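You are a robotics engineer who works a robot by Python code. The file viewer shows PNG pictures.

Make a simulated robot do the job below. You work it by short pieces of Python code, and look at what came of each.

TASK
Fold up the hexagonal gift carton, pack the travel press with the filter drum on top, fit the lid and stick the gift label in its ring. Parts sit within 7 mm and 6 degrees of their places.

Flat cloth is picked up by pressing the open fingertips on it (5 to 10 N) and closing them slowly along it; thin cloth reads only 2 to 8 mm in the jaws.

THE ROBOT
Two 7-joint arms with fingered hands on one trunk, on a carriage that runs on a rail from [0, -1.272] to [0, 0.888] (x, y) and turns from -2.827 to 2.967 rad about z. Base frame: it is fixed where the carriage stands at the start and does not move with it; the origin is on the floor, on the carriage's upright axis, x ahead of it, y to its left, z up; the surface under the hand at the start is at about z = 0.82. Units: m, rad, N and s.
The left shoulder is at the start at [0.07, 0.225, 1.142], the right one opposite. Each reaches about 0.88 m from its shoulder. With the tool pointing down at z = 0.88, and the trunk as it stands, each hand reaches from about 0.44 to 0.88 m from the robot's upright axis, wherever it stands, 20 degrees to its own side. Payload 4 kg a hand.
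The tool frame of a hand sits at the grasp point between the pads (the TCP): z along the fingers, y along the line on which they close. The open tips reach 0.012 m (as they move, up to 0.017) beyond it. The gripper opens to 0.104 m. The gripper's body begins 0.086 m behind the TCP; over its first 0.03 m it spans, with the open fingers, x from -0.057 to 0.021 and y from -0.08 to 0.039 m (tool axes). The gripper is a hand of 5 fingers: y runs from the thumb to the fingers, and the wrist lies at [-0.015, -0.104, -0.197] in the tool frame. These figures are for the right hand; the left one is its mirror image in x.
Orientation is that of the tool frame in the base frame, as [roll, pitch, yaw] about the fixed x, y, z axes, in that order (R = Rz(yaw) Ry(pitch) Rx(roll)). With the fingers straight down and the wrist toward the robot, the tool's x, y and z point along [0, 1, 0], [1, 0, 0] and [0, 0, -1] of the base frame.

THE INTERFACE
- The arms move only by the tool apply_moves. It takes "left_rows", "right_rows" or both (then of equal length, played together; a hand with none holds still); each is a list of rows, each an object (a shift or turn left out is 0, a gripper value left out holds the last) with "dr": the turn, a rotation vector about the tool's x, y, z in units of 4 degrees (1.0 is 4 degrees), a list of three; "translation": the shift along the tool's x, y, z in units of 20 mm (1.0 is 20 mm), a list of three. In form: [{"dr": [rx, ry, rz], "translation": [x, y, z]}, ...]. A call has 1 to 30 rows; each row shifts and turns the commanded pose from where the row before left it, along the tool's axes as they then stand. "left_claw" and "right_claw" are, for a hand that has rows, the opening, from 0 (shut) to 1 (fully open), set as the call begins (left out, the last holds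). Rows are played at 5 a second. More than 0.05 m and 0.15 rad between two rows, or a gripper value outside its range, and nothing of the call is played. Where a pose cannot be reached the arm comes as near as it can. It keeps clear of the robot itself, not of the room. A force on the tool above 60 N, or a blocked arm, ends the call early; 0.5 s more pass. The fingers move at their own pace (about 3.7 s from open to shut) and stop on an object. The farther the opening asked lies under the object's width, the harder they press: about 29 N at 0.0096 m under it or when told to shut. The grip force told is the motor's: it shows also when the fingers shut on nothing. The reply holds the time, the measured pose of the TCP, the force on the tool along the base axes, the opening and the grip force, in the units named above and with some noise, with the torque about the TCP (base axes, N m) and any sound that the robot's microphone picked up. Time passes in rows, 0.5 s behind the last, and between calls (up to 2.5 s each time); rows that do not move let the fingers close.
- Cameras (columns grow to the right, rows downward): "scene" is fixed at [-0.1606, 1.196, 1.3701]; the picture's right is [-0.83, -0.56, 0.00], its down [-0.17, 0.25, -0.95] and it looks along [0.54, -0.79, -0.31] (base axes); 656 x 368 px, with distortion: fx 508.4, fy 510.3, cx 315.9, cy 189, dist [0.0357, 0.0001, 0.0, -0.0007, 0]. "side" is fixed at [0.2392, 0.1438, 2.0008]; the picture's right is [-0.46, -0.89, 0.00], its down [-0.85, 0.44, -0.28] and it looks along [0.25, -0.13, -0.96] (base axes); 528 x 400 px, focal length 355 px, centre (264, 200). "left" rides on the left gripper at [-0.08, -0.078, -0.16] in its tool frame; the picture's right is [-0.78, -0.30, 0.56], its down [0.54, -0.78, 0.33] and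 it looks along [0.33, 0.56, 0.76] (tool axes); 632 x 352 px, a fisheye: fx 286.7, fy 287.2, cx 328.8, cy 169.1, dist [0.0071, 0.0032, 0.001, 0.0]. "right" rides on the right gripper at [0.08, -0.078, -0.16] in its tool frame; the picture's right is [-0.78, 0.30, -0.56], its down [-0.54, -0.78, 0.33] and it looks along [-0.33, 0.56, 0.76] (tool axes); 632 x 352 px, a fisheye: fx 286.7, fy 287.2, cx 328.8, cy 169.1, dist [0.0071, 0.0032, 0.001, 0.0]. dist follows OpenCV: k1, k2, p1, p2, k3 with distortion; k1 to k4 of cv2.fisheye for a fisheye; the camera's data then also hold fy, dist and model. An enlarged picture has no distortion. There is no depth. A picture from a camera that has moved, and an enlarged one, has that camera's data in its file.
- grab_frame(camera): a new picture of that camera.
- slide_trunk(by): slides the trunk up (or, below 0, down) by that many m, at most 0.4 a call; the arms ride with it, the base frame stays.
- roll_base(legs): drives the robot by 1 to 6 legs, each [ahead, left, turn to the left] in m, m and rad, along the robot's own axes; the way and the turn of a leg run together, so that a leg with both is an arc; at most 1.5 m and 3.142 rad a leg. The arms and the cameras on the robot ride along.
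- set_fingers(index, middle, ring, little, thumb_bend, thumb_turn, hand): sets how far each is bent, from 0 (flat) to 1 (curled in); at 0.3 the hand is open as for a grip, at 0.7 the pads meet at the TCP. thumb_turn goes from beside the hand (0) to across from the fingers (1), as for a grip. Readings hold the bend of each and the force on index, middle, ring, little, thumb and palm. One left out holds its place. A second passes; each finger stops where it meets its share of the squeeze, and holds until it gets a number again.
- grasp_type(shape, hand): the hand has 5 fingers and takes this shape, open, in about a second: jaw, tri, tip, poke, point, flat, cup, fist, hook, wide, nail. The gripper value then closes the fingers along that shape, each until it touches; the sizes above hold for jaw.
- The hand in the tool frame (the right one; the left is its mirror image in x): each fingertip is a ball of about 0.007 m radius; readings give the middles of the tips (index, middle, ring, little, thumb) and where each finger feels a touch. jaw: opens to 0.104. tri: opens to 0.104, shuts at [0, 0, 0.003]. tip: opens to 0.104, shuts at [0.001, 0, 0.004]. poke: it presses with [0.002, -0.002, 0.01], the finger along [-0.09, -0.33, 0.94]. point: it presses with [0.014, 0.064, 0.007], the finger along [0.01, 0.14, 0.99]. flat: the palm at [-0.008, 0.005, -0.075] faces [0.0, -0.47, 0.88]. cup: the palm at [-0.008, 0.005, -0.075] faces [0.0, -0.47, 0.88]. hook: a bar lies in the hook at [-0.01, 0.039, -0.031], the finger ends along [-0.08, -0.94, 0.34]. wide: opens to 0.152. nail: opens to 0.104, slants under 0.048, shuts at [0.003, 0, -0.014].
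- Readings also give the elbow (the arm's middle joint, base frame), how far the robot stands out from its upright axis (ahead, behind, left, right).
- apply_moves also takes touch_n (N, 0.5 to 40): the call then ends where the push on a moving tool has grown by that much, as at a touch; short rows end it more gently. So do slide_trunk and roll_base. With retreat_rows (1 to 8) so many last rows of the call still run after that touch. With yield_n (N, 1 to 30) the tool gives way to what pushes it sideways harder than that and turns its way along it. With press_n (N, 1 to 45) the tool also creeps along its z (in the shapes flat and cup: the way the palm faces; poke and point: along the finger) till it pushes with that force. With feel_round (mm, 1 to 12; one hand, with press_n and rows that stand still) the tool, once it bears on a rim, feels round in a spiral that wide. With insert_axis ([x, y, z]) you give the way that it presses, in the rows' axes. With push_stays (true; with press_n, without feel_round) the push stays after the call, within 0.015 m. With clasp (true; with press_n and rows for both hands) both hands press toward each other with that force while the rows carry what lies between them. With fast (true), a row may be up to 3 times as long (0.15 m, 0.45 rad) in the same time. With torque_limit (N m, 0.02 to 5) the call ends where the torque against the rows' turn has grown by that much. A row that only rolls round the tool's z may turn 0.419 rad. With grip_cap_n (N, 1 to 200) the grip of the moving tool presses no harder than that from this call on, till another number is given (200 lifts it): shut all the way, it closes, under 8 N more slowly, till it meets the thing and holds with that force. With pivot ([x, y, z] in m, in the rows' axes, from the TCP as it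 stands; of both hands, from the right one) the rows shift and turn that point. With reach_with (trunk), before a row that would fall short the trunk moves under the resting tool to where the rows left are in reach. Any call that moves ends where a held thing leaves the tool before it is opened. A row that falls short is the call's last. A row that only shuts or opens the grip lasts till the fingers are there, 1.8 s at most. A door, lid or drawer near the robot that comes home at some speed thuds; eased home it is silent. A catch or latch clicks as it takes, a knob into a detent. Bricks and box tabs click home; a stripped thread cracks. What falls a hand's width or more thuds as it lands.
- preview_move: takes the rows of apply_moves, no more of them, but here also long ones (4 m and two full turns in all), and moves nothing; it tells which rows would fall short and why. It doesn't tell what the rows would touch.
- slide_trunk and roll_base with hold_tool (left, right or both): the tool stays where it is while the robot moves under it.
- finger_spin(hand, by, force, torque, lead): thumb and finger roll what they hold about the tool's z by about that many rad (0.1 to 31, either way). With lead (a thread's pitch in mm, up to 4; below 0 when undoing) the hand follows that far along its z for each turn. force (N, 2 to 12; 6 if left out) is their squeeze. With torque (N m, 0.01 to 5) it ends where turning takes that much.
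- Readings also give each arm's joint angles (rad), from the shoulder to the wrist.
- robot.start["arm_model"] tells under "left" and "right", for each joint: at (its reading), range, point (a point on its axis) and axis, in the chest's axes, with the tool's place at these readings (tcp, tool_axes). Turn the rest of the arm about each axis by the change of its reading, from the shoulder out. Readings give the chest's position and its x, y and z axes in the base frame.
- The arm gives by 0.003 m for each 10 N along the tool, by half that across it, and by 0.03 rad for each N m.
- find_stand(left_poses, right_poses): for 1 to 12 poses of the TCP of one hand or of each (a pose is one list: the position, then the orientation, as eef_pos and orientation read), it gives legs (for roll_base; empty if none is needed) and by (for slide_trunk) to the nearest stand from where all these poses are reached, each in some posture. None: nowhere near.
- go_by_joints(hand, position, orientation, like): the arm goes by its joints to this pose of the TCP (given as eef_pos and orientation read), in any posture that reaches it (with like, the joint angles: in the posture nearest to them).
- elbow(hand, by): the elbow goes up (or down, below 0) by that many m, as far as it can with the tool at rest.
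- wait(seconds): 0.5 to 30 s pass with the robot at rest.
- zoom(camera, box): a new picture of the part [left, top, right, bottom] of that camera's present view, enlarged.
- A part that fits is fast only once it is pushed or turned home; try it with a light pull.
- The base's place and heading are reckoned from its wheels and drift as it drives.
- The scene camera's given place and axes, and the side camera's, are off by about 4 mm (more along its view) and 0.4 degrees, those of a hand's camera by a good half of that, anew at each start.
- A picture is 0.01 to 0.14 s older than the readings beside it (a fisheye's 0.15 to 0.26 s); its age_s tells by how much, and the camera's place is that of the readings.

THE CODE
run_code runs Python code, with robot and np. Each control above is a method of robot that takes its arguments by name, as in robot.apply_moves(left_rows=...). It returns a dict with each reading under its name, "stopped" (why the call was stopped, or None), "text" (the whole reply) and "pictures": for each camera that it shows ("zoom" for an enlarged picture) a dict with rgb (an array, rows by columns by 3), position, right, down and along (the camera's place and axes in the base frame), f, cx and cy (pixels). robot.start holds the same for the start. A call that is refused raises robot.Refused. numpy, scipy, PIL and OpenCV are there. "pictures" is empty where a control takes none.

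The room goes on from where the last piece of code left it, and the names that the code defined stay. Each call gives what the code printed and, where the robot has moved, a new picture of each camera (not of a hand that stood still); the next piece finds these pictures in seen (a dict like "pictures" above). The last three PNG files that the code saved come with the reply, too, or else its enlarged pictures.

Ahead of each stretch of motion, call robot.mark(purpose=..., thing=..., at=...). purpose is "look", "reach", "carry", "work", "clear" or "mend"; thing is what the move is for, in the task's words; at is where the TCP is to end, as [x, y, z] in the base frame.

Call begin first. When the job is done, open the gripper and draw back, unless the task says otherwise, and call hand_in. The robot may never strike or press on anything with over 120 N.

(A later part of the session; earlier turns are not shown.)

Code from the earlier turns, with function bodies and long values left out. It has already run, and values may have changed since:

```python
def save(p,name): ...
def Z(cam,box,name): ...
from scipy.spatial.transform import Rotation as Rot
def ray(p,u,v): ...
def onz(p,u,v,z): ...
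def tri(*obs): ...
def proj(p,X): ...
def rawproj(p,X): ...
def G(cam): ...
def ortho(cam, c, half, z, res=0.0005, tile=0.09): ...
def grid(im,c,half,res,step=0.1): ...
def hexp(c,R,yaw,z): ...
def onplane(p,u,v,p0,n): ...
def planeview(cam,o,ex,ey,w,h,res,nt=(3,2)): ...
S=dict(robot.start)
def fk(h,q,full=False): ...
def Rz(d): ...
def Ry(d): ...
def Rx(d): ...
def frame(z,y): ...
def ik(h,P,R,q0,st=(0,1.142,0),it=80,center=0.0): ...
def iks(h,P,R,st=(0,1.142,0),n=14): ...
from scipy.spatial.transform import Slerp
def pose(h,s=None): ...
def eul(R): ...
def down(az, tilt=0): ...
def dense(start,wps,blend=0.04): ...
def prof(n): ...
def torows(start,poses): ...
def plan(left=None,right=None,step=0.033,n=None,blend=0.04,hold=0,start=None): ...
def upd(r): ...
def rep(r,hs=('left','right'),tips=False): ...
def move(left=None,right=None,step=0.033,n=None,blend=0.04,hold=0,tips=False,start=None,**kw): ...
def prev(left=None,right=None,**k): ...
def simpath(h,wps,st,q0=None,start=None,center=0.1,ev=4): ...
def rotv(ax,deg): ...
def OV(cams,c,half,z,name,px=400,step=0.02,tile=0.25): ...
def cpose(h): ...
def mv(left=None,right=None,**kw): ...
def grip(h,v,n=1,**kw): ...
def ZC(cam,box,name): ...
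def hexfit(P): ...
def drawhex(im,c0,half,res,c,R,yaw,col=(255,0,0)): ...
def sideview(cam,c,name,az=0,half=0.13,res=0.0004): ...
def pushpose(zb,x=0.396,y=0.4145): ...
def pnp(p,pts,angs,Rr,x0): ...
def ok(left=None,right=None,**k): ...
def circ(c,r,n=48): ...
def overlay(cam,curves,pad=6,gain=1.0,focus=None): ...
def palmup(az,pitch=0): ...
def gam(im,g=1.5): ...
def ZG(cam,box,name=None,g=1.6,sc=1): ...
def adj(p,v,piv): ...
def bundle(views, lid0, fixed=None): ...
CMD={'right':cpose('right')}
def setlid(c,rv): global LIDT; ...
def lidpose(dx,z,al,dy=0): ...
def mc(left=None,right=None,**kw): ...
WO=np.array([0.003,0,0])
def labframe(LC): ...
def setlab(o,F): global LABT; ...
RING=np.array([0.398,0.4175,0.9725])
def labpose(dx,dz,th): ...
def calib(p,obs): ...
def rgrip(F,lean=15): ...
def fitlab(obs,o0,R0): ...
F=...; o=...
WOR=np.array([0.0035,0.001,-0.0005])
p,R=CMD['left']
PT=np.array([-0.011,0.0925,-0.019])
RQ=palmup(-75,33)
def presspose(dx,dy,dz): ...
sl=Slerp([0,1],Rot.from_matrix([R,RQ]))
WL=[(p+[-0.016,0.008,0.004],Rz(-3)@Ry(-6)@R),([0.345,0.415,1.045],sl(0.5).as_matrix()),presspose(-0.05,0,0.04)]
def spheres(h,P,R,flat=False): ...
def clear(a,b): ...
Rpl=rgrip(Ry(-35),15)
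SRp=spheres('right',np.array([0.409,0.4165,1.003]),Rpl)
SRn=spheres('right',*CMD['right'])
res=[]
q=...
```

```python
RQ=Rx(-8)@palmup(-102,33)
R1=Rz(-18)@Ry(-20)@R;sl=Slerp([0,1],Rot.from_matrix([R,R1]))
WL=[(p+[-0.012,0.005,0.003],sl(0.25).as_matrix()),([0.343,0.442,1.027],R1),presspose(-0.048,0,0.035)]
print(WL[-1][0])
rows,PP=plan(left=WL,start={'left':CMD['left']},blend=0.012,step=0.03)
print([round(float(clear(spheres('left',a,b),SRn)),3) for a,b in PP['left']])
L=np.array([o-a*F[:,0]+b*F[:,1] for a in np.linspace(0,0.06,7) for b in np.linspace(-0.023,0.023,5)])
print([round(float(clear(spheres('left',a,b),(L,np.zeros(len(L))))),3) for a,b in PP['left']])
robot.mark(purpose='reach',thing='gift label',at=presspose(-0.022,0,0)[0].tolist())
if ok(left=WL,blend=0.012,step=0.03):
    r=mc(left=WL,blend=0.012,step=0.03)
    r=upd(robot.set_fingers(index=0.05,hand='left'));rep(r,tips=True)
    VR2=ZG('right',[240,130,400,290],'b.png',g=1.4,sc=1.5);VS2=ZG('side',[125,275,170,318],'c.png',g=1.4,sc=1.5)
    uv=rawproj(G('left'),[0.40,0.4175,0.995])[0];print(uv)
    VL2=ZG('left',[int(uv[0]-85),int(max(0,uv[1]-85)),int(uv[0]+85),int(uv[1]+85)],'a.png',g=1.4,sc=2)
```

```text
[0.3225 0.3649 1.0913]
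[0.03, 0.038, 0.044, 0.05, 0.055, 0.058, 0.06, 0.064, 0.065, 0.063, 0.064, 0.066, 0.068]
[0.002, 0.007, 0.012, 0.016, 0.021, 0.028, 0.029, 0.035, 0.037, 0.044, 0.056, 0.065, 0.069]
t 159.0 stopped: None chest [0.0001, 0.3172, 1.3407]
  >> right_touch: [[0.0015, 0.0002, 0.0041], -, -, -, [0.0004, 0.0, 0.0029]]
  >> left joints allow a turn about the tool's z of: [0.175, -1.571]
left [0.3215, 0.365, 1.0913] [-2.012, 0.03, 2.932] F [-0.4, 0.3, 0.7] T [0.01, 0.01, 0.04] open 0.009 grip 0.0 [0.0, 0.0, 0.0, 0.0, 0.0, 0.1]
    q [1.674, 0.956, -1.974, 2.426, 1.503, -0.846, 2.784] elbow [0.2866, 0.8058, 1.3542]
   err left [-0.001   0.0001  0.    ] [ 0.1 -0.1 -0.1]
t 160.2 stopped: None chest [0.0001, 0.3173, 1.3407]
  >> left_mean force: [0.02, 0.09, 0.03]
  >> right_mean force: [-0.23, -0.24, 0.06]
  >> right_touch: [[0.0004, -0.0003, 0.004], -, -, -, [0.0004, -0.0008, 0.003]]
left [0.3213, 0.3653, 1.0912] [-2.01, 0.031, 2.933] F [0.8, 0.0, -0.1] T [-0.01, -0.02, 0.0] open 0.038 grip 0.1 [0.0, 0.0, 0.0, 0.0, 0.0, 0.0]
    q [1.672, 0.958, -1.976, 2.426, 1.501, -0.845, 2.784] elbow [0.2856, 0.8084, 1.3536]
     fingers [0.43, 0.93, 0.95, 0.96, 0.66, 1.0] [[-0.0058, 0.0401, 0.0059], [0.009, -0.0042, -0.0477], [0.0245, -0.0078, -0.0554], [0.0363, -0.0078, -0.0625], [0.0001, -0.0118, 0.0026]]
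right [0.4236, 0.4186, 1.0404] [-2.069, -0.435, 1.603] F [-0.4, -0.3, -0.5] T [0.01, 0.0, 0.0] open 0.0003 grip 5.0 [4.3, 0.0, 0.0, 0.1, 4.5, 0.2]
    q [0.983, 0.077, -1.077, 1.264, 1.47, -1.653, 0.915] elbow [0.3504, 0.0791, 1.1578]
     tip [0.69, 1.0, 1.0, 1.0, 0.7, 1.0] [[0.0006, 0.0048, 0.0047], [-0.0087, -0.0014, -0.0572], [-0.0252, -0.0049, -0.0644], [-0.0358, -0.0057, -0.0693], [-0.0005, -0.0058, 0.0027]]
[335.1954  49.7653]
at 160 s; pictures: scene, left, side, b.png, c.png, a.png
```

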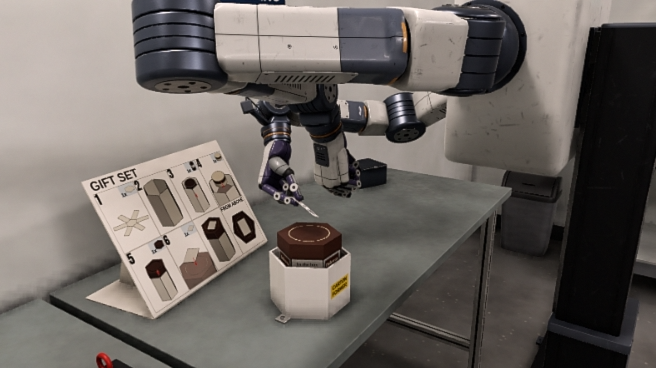

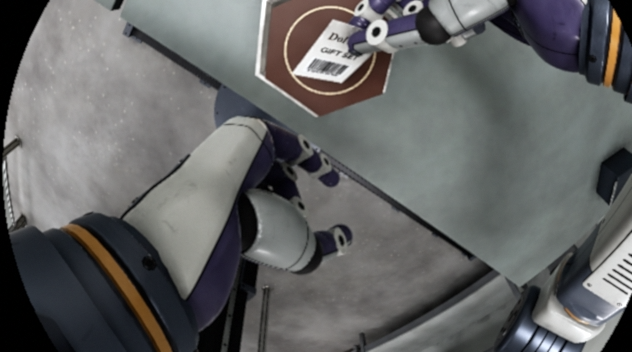

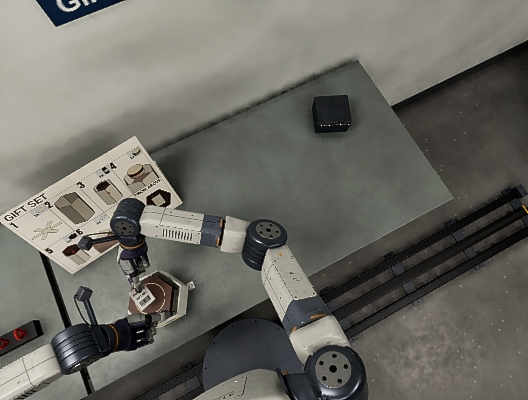

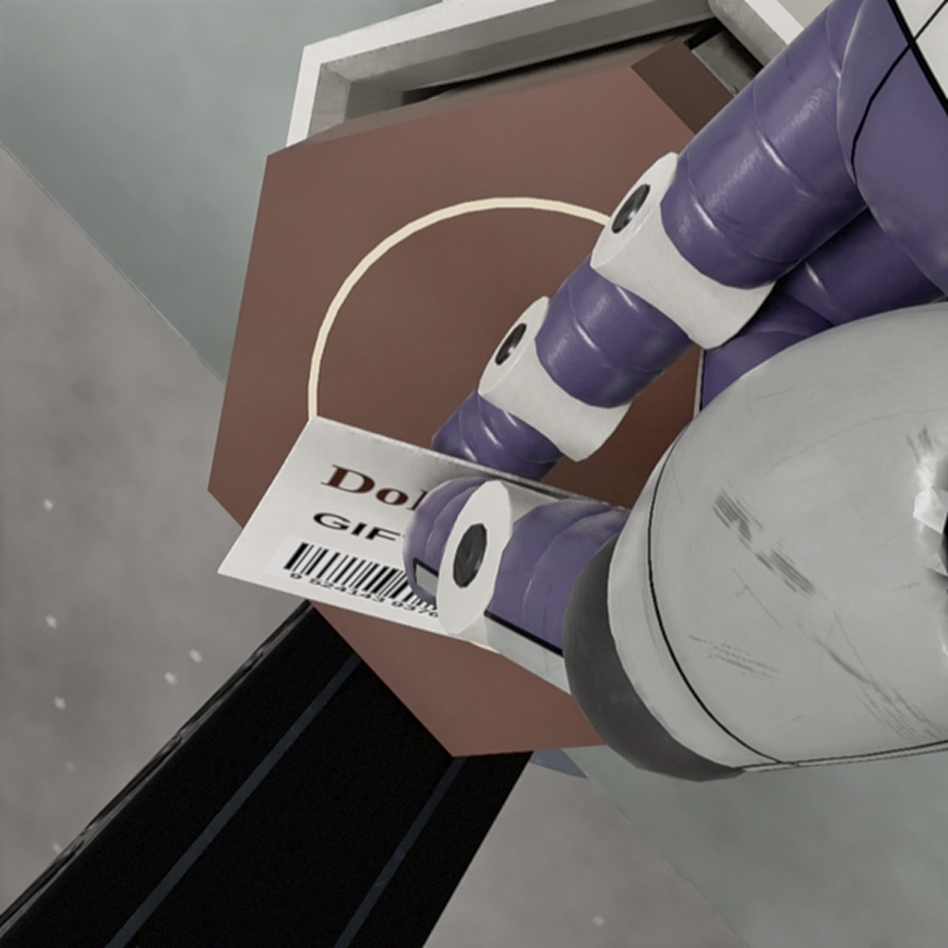

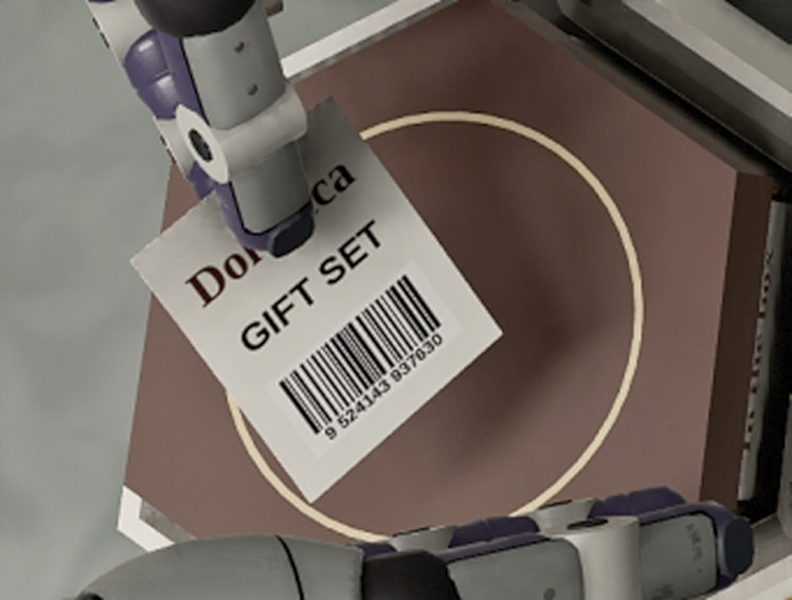

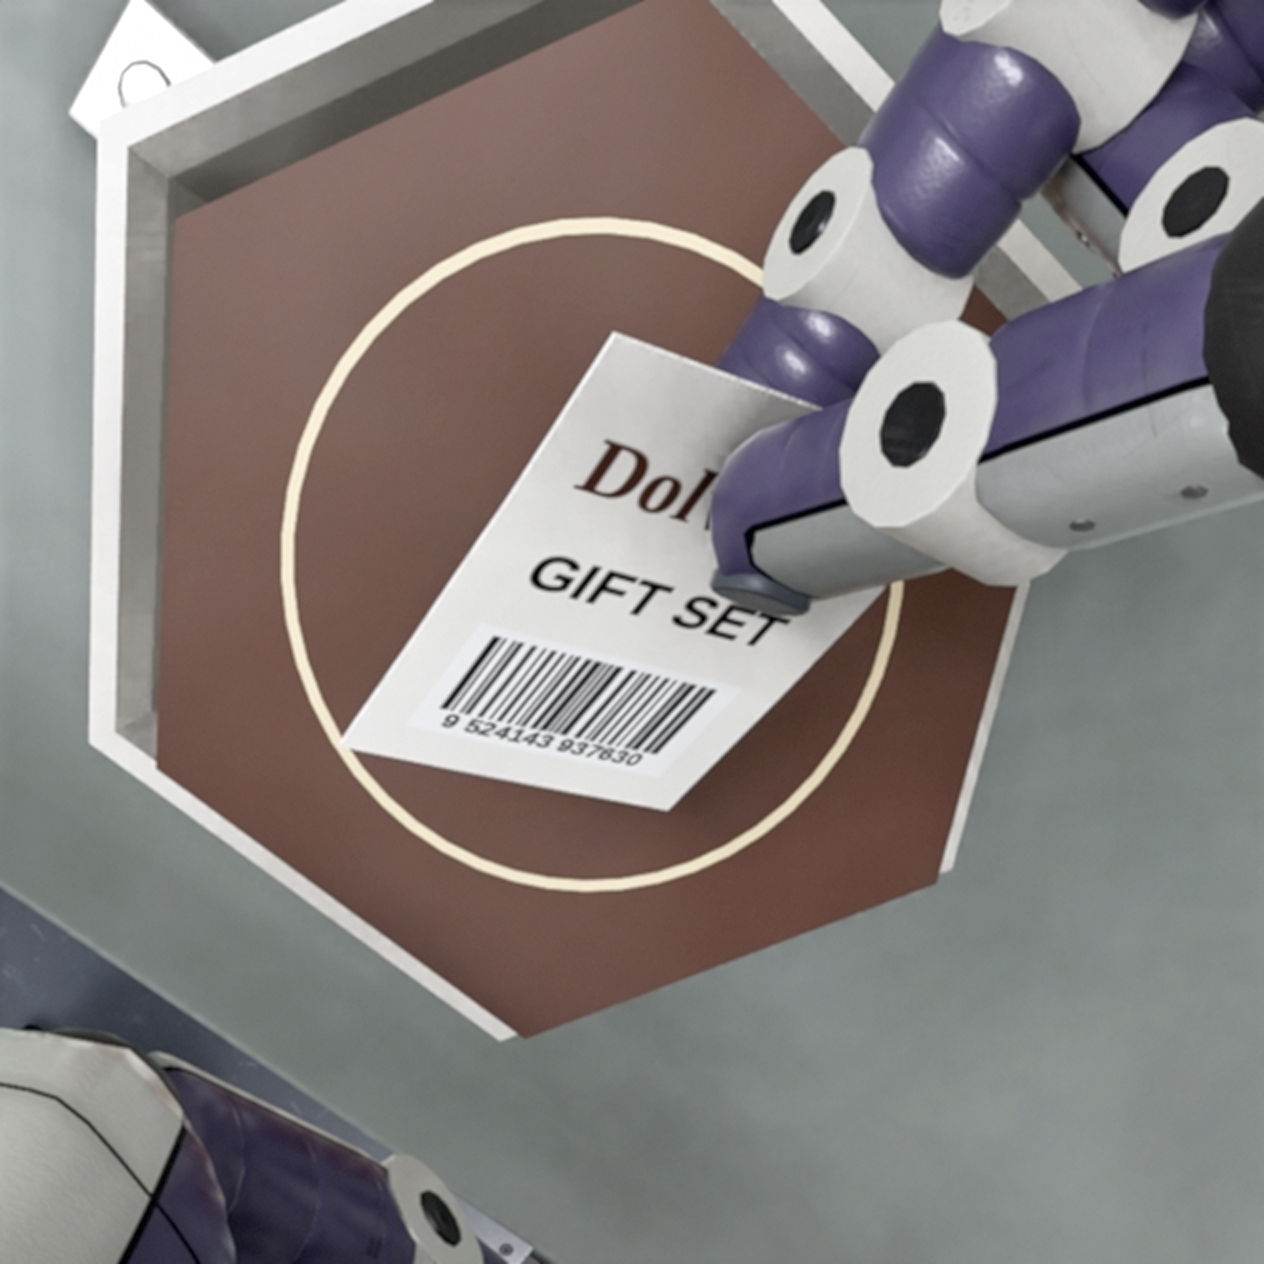

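```python
VC2=ZG('scene',[262,180,352,255],'a.png',g=1.4,sc=2)
vl=calib(VL2,{90:(174,217),150:(156,769),210:(525,1039),270:(938,881)})
vr=calib(VR2,{30:(629,69),90:(267,155),150:(208,489),210:(453,757)})
A=adj(VL2,vl,0);B=adj(VR2,vr,0)
o,F=fitlab([(A,'fl',(613,331)),(A,'nl',(340,745)),(A,'nr',(668,811)),(B,'fl',(314,416)),(B,'nl',(217,572)),(VS2,'fl',(130,261)),(VS2,'fr',(333,96)),(VS2,'nr',(503,334)),(VS2,'nl',(311,503))],o,F)
print(proj(VC2,np.array([o+F@v for v in ([0,0.0228,0],[-0.06,0.0228,0],[-0.06,-0.0228,0])])),proj(VC2,np.array([RING+0.0658*Rz(a-0.15)[:,0] for a in (30,90,150,210,270,330)])))
```

```text
calib [ 0.0033  0.0018  0.0018 -0.0002 -0.0013 -0.0018] 0.7
calib [ 0.0005 -0.0008 -0.0027  0.0005  0.001   0.0012] 0.6
label far centre [0.4296 0.4221 1.0416] near centre [0.3782 0.4175 1.011 ] yaw,pitch,roll [  5.1458 -30.611   27.8378] res [ 2. -4.  0. -1. -1. -0. -3.  3.  2.  1.  2.  1. -1.  1.  2.  2.  3.  1.]
[[502.6607 166.8862]
 [732.9777 358.8661]
 [783.9205 372.162 ]] [[ 353.9265  514.8609]
 [ 479.5645  634.7002]
 [ 822.6779  645.6366]
 [1004.1822  534.4857]
 [ 856.4574  425.1242]
 [ 547.5334  416.2713]]
at 160 s; pictures: a.png
```

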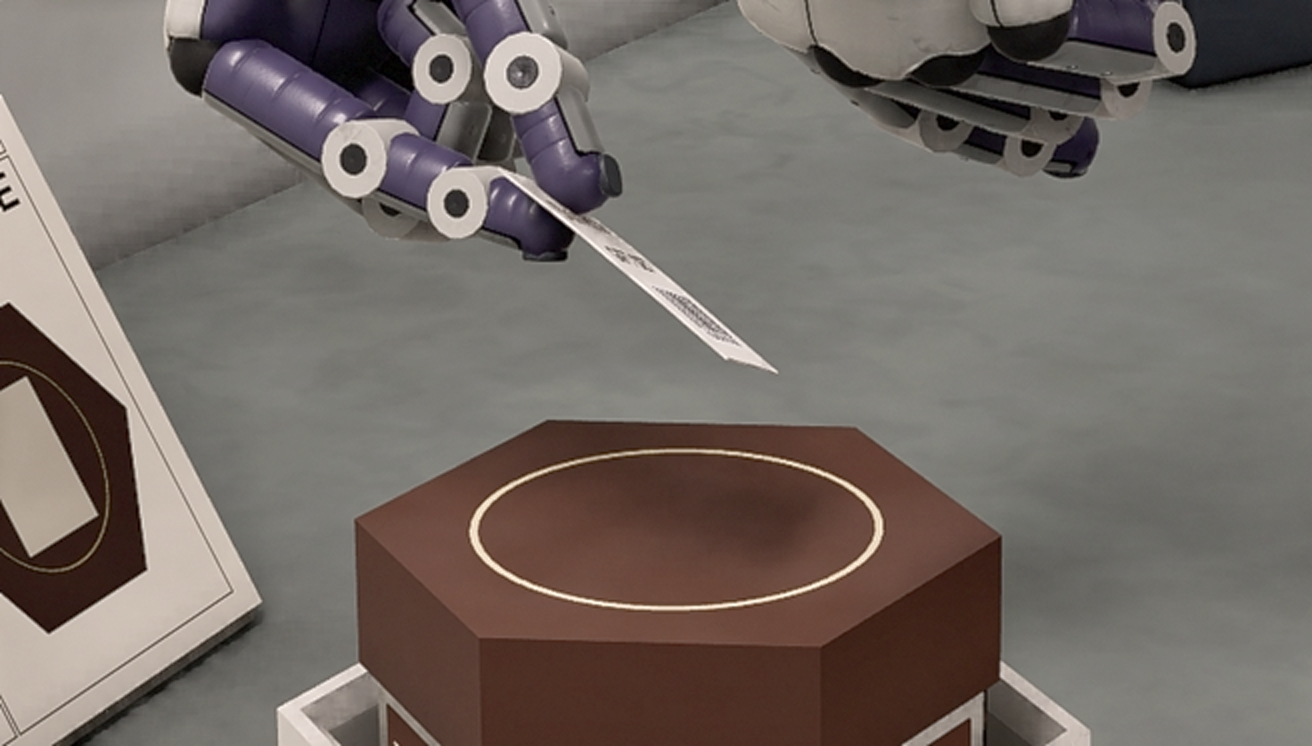

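```python
def setlabR(o,F):
    global LABR
    p,R=CMD['right'];LABR=(R.T@(o-0.06*F[:,0]-WOR-p),R.T@F)
def labR(dx,dz,th,dy=0):
    R=Rz(-0.15)@Ry(-th)@LABR[1].T;return (RING+[dx,dy,dz]-WOR-R@LABR[0],R)
setlabR(o+[0.0005,0,0.0005],F)
fin=labR(-0.0292,-0.0035,28);sp=spheres('right',fin[0]+WOR,fin[1]);print((sp[0][:,2]-sp[1]).round(3))
print('hands',clear(spheres('right',*fin),spheres('left',*presspose(-0.022,0,0),True)),clear(spheres('right',*fin),spheres('left',*CMD['left'],True)))
WR=[labR(-0.026,0.02,30),labR(-0.0292,0.005,28)]
robot.mark(purpose='carry',thing='gift label',at=fin[0].tolist())
print(ok(right=WR+[fin],n=10))
if ok(right=WR,n=9):
    r=mc(right=WR,n=9,blend=0.01,tips=True);rep(r,['left'],True)
    VC2=ZG('scene',[262,180,352,255],'b.png',g=1.4,sc=2);VS2=ZG('side',[125,275,178,322],'c.png',g=1.4,sc=2)
    VL2=ZG('left',[250,0,400,125],'a.png',g=1.4,sc=2)
```

```text
[1.122 1.145 1.129 1.077 1.042 1.009 1.009 1.04  1.012 0.992 0.98  0.984 0.997 0.979 0.974]
hands 0.02302269324579279 0.046851133413346346
True
t 162.5 stopped: None chest [0.0002, 0.3172, 1.3406]
  >> right_touch: [[0.0013, 0.0001, 0.0036], -, -, -, [0.0007, 0.0004, 0.0027]]
  >> right joints allow a turn about the tool's z of: [1.047, -2.443]
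right [0.4133, 0.4158, 1.0051] [-2.099, -0.01, 1.274] F [0.1, -0.2, -0.2] T [0.02, 0.01, 0.03] open 0.0003 grip 5.1 [4.5, 0.0, 0.1, 0.0, 4.6, 0.0]
    q [1.047, 0.065, -1.258, 1.3, 1.388, -1.709, 1.452] elbow [0.3617, 0.085, 1.1735]
     tip [0.7, 1.0, 1.0, 1.0, 0.7, 1.0] [[0.0006, 0.0048, 0.0047], [-0.0087, -0.0014, -0.0572], [-0.0252, -0.0049, -0.0644], [-0.0358, -0.0057, -0.0693], [0.001, -0.0059, 0.0034]]
   err right [-0.001   0.0008  0.0015] [-0.   0.1 -0.1]
t 162.5 stopped: None chest [0.0002, 0.3172, 1.3406]
  >> right_touch: [[0.0013, 0.0001, 0.0036], -, -, -, [0.0007, 0.0004, 0.0027]]
  >> right joints allow a turn about the tool's z of: [1.047, -2.443]
left [0.3214, 0.3652, 1.0912] [-2.01, 0.031, 2.933] F [-0.3, 0.2, 0.0] T [0.0, -0.02, -0.01] open 0.0778 grip 0.1 [0.0, 0.0, 0.1, 0.1, 0.0, 0.0]
    q [1.672, 0.958, -1.976, 2.426, 1.501, -0.845, 2.784] elbow [0.2856, 0.8084, 1.3536]
     fingers [0.13, 0.93, 0.95, 0.96, 0.42, 1.0] [[-0.0087, 0.0795, -0.0078], [0.009, -0.0042, -0.0477], [0.0245, -0.0078, -0.0554], [0.0363, -0.0078, -0.0625], [0.0001, -0.0118, 0.0026]]
at 162 s; pictures: scene, right, left, side, b.png, c.png, a.png
```

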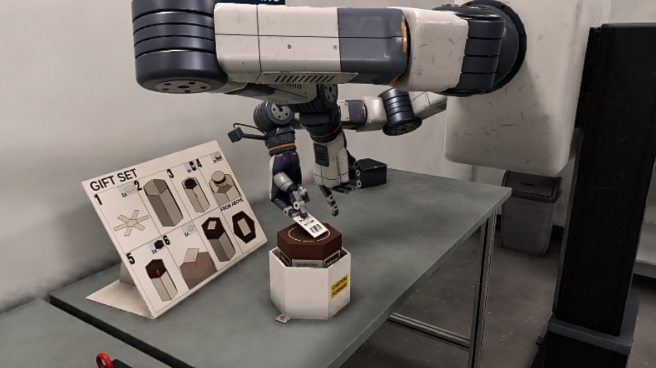

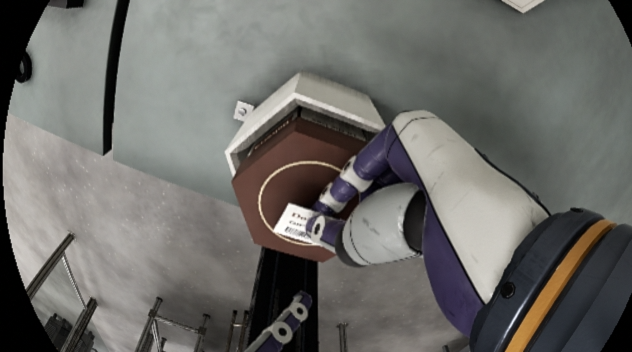

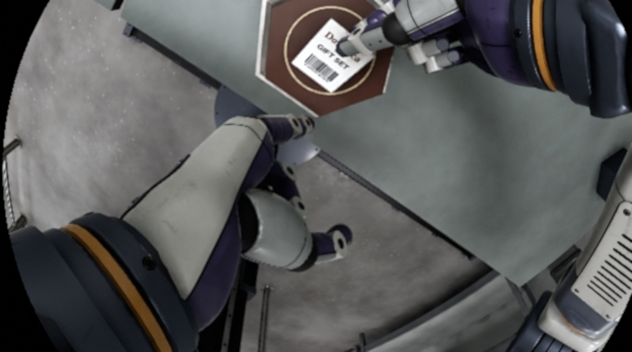

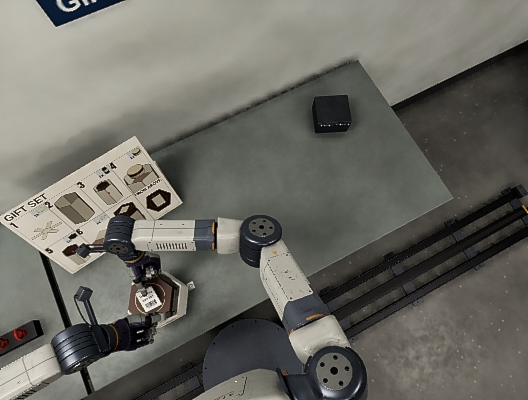

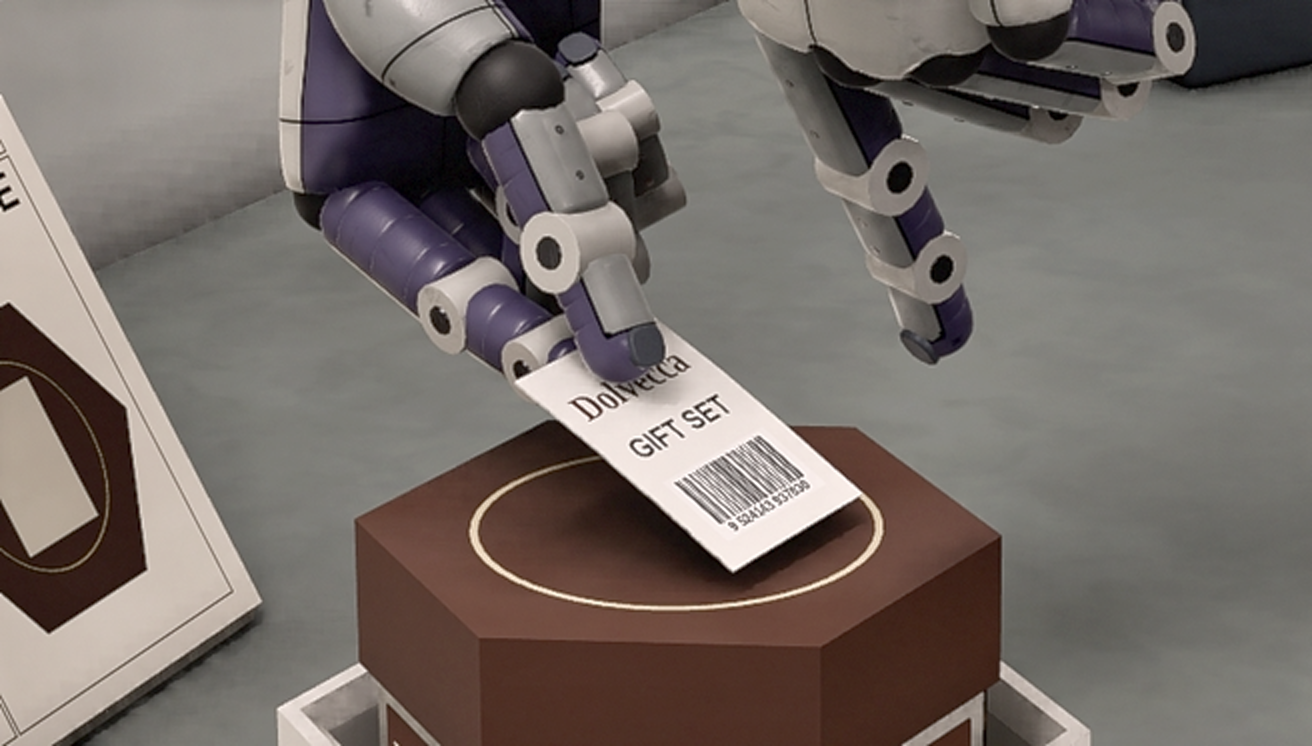

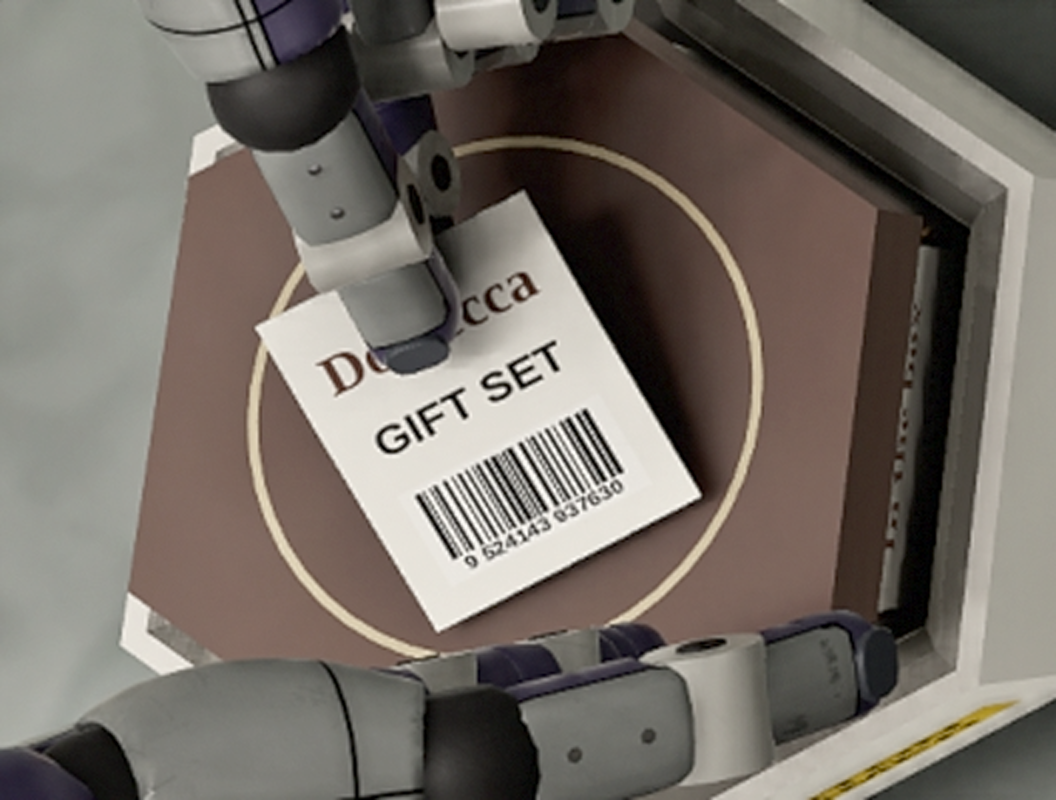

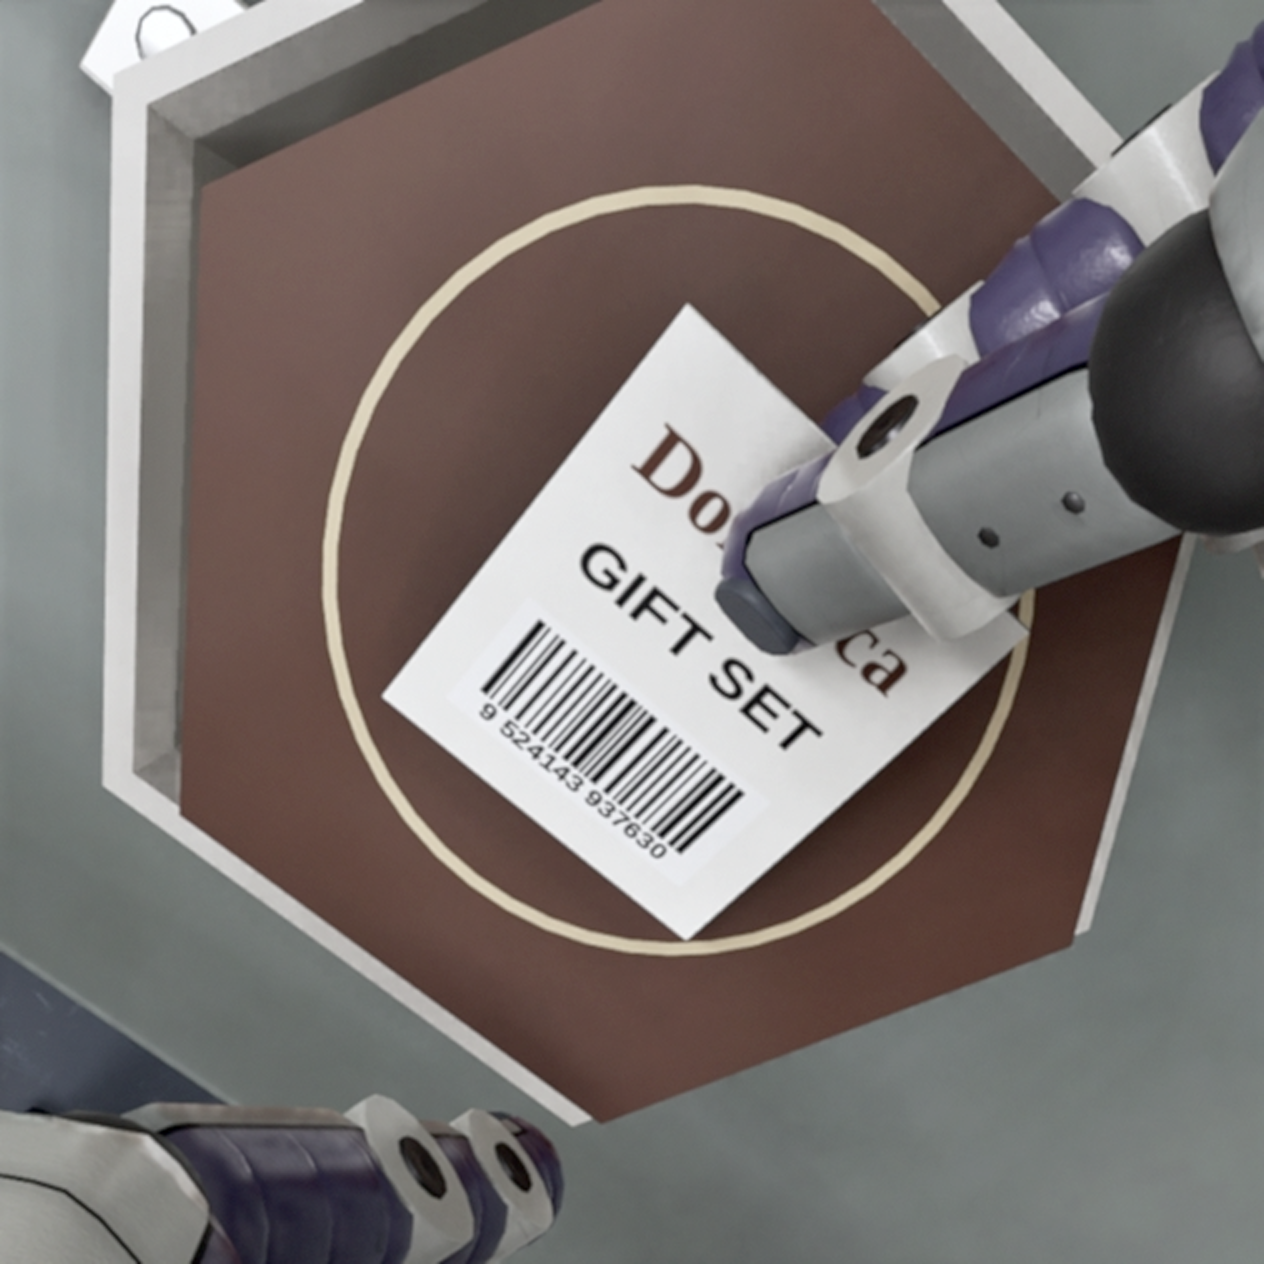

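```python
vl=calib(VL2,{90:(201,186),150:(179,813),210:(604,1124),270:(1073,944)})
vc=calib(VC2,{30:(355,520),90:(479,638),150:(821,647),210:(1002,536),270:(856,427),330:(547,420)})
vs=calib(VS2,{30:(187,177),90:(127,591),270:(877,207)})
A=adj(VL2,vl,0);Cc=adj(VC2,vc,0);Ss=adj(VS2,vs,0)
o,F=fitlab([(A,'fl',(688,302)),(A,'fr',(1028,633)),(A,'nl',(382,696)),(A,'nr',(686,940)),(Cc,'fl',(514,381)),(Cc,'nl',(733,572)),(Cc,'nr',(862,496)),(Ss,'fl',(254,327)),(Ss,'fr',(524,189)),(Ss,'nr',(702,496)),(Ss,'nl',(439,632))],o,F)
print('near edge rel ring',o-0.06*F[:,0]-RING)
print(tri((A,382,696),(Cc,733,572),(Ss,439,632))[0]-RING,tri((A,686,940),(Cc,862,496),(Ss,702,496))[0]-RING,tri((A,688,302),(Cc,514,381),(Ss,254,327))[0]-RING)
p,R=CMD['left'];print('index cmd',p+R@S['left_fingertips'][0],'seen',tri((A,505,1172),(Cc,935,325)))
```

```text
calib [ 0.0033  0.0018  0.0019  0.0012 -0.0008 -0.0018] 0.9
calib [-0.0028  0.0011  0.0009  0.0017 -0.0036 -0.0001] 0.6
calib [ 0.0006  0.0016 -0.0023 -0.0008  0.0005 -0.0006] 0.7
label far centre [0.4215 0.4163 1.0065] near centre [0.3687 0.4165 0.9781] yaw,pitch,roll [ -0.2026 -28.2205  -1.1773] res [-1.  4. -5. -3.  2. -0. -3. -1.  1. -0.  1. -1.  2. -2.  2. -5. -1. -1. -2. -1. -1. -4.]
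near edge rel ring [-0.0293 -0.001   0.0056]
[-0.0293  0.0221  0.0051] [-0.0295 -0.024   0.0055] [0.0238 0.022  0.0336]
index cmd [0.3413 0.4027 1.0229] seen (array([0.3454, 0.4039, 1.0228]), [0.0, 0.0])
at 162 s; pictures: none, as the robot has not moved
```

```python
setlabR(o,F);WO=np.array([0.0035,0.0012,0])
WR=[labR(-0.0295,0.003,28),labR(-0.0295,-0.002,28)]
WL=[presspose(-0.028,0,0.022),presspose(-0.023,0,0.012)]
if ok(left=WL,right=WR,n=6):
    r=mc(left=WL,right=WR,n=6,blend=0.003,tips=True)
    VC2=ZG('scene',[262,180,352,255],'b.png',g=1.4,sc=1.5);VS2=ZG('side',[125,275,178,322],'c.png',g=1.4,sc=1.5)
    VL2=ZG('left',[240,20,410,170],'a.png',g=1.4,sc=1.5)
```

```text
t 164.0 stopped: None chest [0.0001, 0.3174, 1.3406]
  >> right_touch: [[0.0015, -0.0002, 0.0035], -, -, -, [0.0008, -0.0003, 0.0027]]
  >> left joints allow a turn about the tool's z of: [1.571, -1.571]
  >> right joints allow a turn about the tool's z of: [1.047, -2.269]
left [0.3479, 0.3644, 1.0681] [-2.01, 0.031, 2.933] F [0.0, 0.2, -0.4] T [-0.03, 0.01, -0.01] open 0.0778 grip 0.1 [0.1, 0.0, 0.0, 0.1, 0.1, 0.1]
    q [1.616, 0.927, -1.984, 2.321, 1.506, -0.815, 2.7] elbow [0.2954, 0.7987, 1.3438]
     fingers [0.13, 0.93, 0.95, 0.96, 0.42, 1.0] [[-0.0087, 0.0795, -0.0078], [0.009, -0.0042, -0.0477], [0.0245, -0.0078, -0.0554], [0.0363, -0.0078, -0.0625], [0.0001, -0.0118, 0.0026]]
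right [0.4149, 0.4159, 0.9962] [-2.093, -0.026, 1.287] F [-1.1, 0.0, -0.8] T [-0.01, 0.04, 0.02] open 0.0003 grip 5.2 [4.4, 0.0, 0.0, 0.0, 4.9, 0.0]
    q [1.033, 0.063, -1.26, 1.283, 1.382, -1.689, 1.419] elbow [0.3639, 0.086, 1.1706]
     tip [0.7, 1.0, 1.0, 1.0, 0.7, 1.0] [[0.0014, 0.0053, 0.0036], [-0.0087, -0.0014, -0.0572], [-0.0252, -0.0049, -0.0644], [-0.0358, -0.0057, -0.0693], [-0.0002, -0.0056, 0.0032]]
   err left [ 0.0009  0.0007 -0.0002] [-0.  -0.1 -0.1]
   err right [ 0.0007 -0.0002  0.0004] [-0.1 -0.   0. ]
at 164 s; pictures: scene, right, left, side, b.png, c.png, a.png
```

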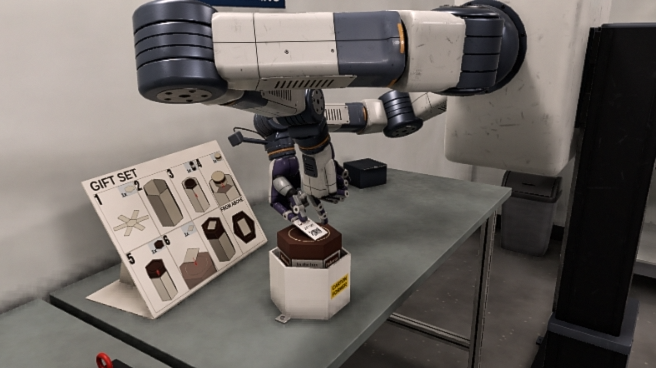

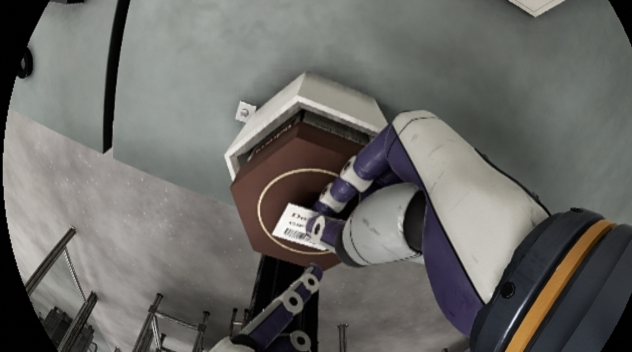

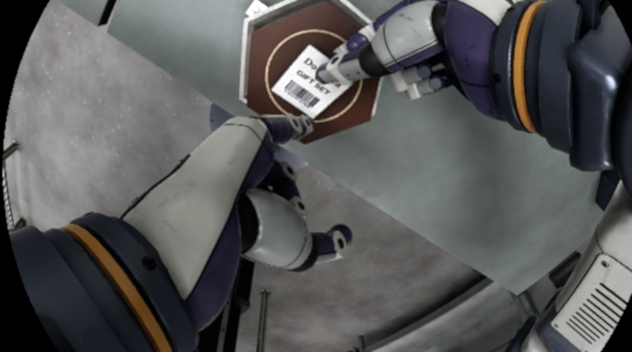

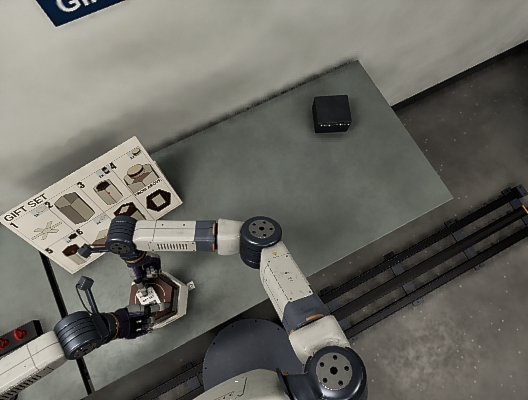

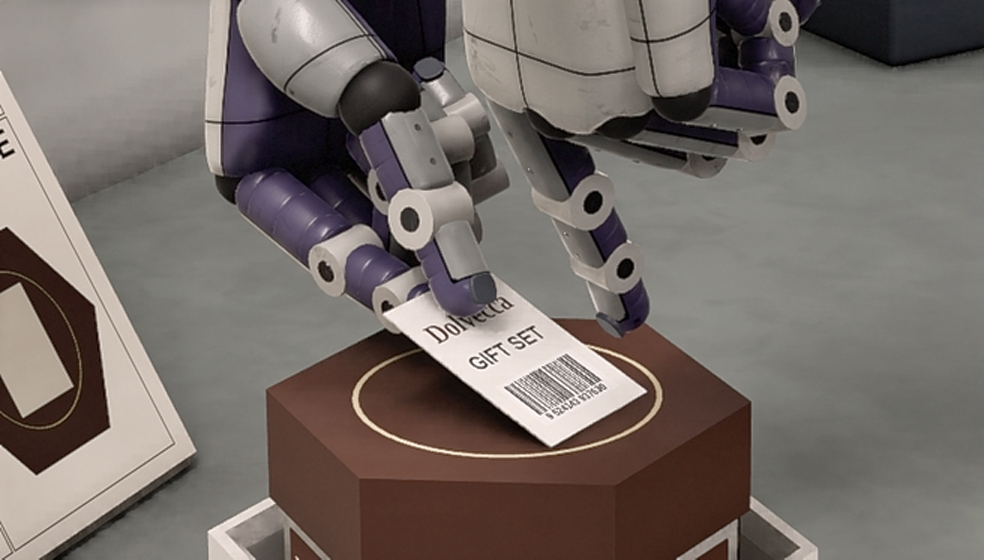

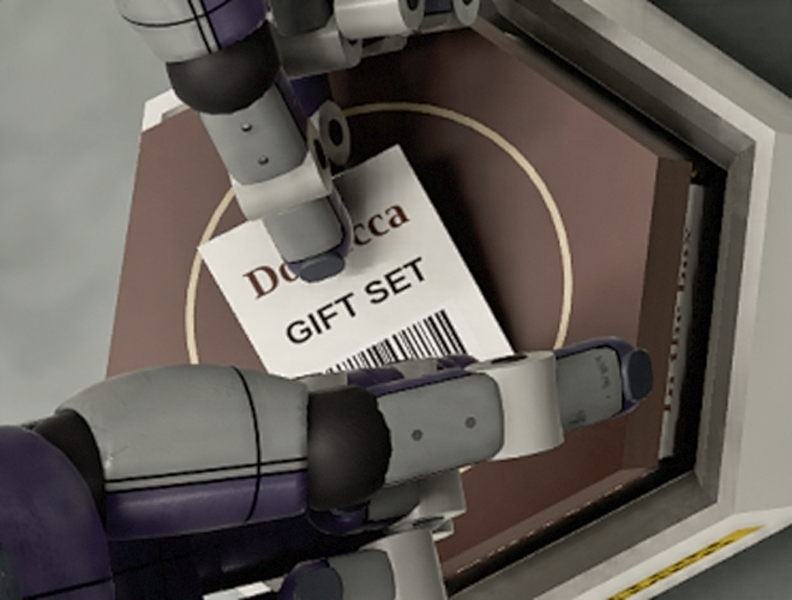

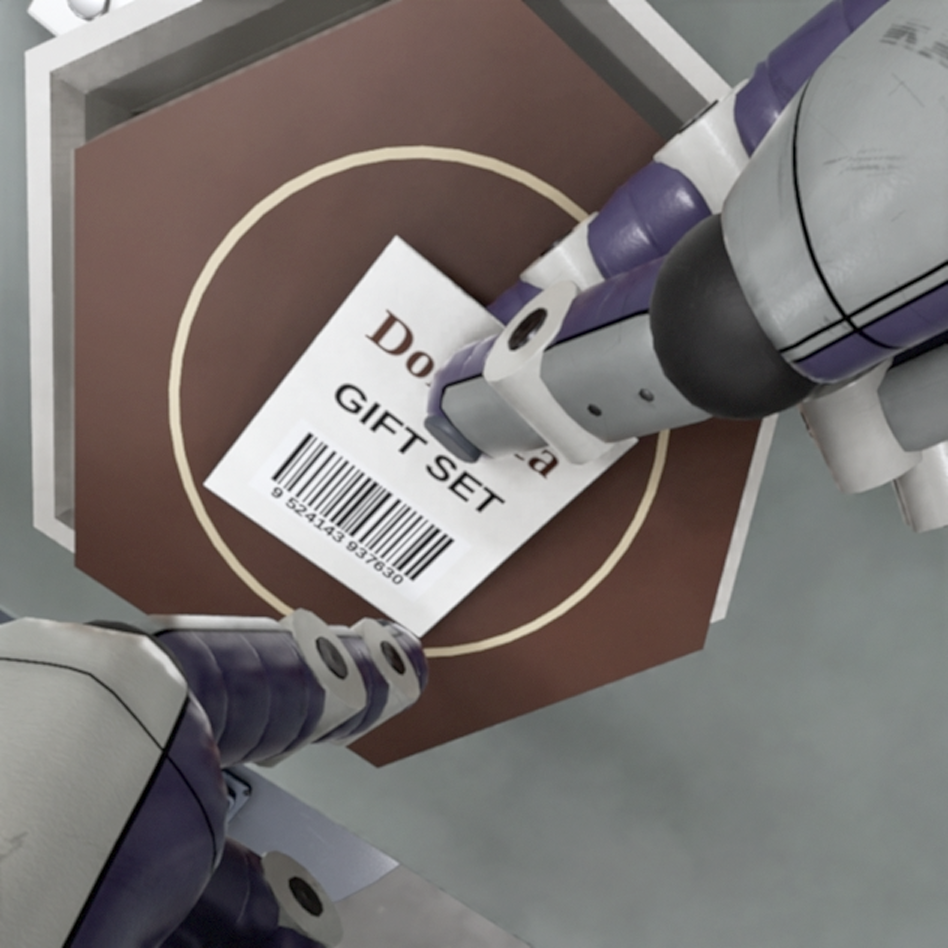

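```python
import inspect
ZG('scene',[262,170,362,255],'a.png');ZG('side',[115,265,188,332],'b.png');ZG('left',[220,20,430,200],'c.png')
```

```text
at 164 s; pictures: a.png, b.png, c.png
```

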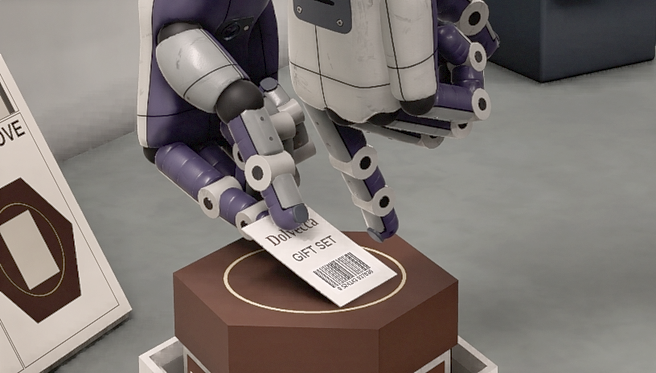

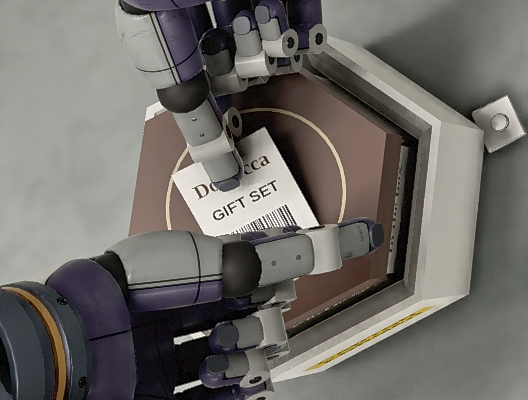

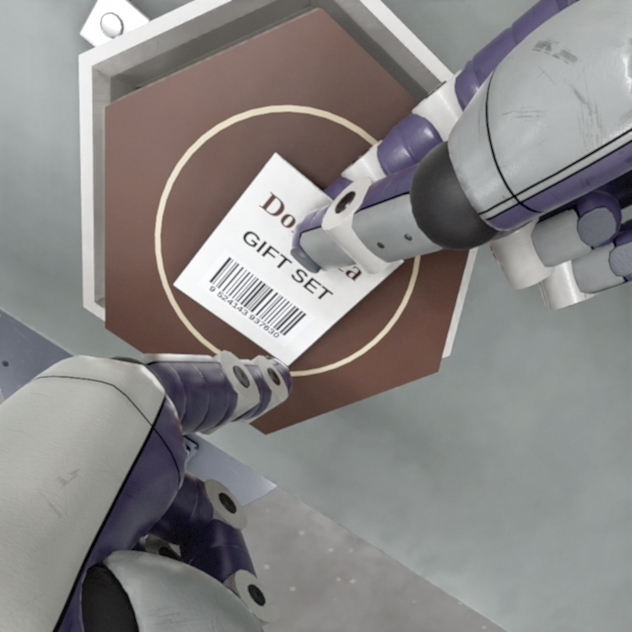

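```python
PT=np.array(S['left_fingertips'][0])
print(pose('left')[0]+pose('left')[1]@PT+WO-RING)
for dx in (-0.022,-0.015,-0.008):
    P,R=presspose(dx,0,0)
    print(dx,P,clear(spheres('left',P,R,True),spheres('right',*pose('right'))), ok(left=[presspose(dx,0,0.01),(P,R)]))
ZG('scene',[215,170,300,260],'a.png')
```

```text
[-0.0275 -0.0142  0.0273]
-0.022 [0.3536 0.3785 1.0494] 0.0244766504767022 True
-0.015 [0.3606 0.3785 1.0494] 0.020384750243853788 True
-0.008 [0.3676 0.3785 1.0494] 0.017195275477169005 True
at 164 s; pictures: scene, side, a.png
```

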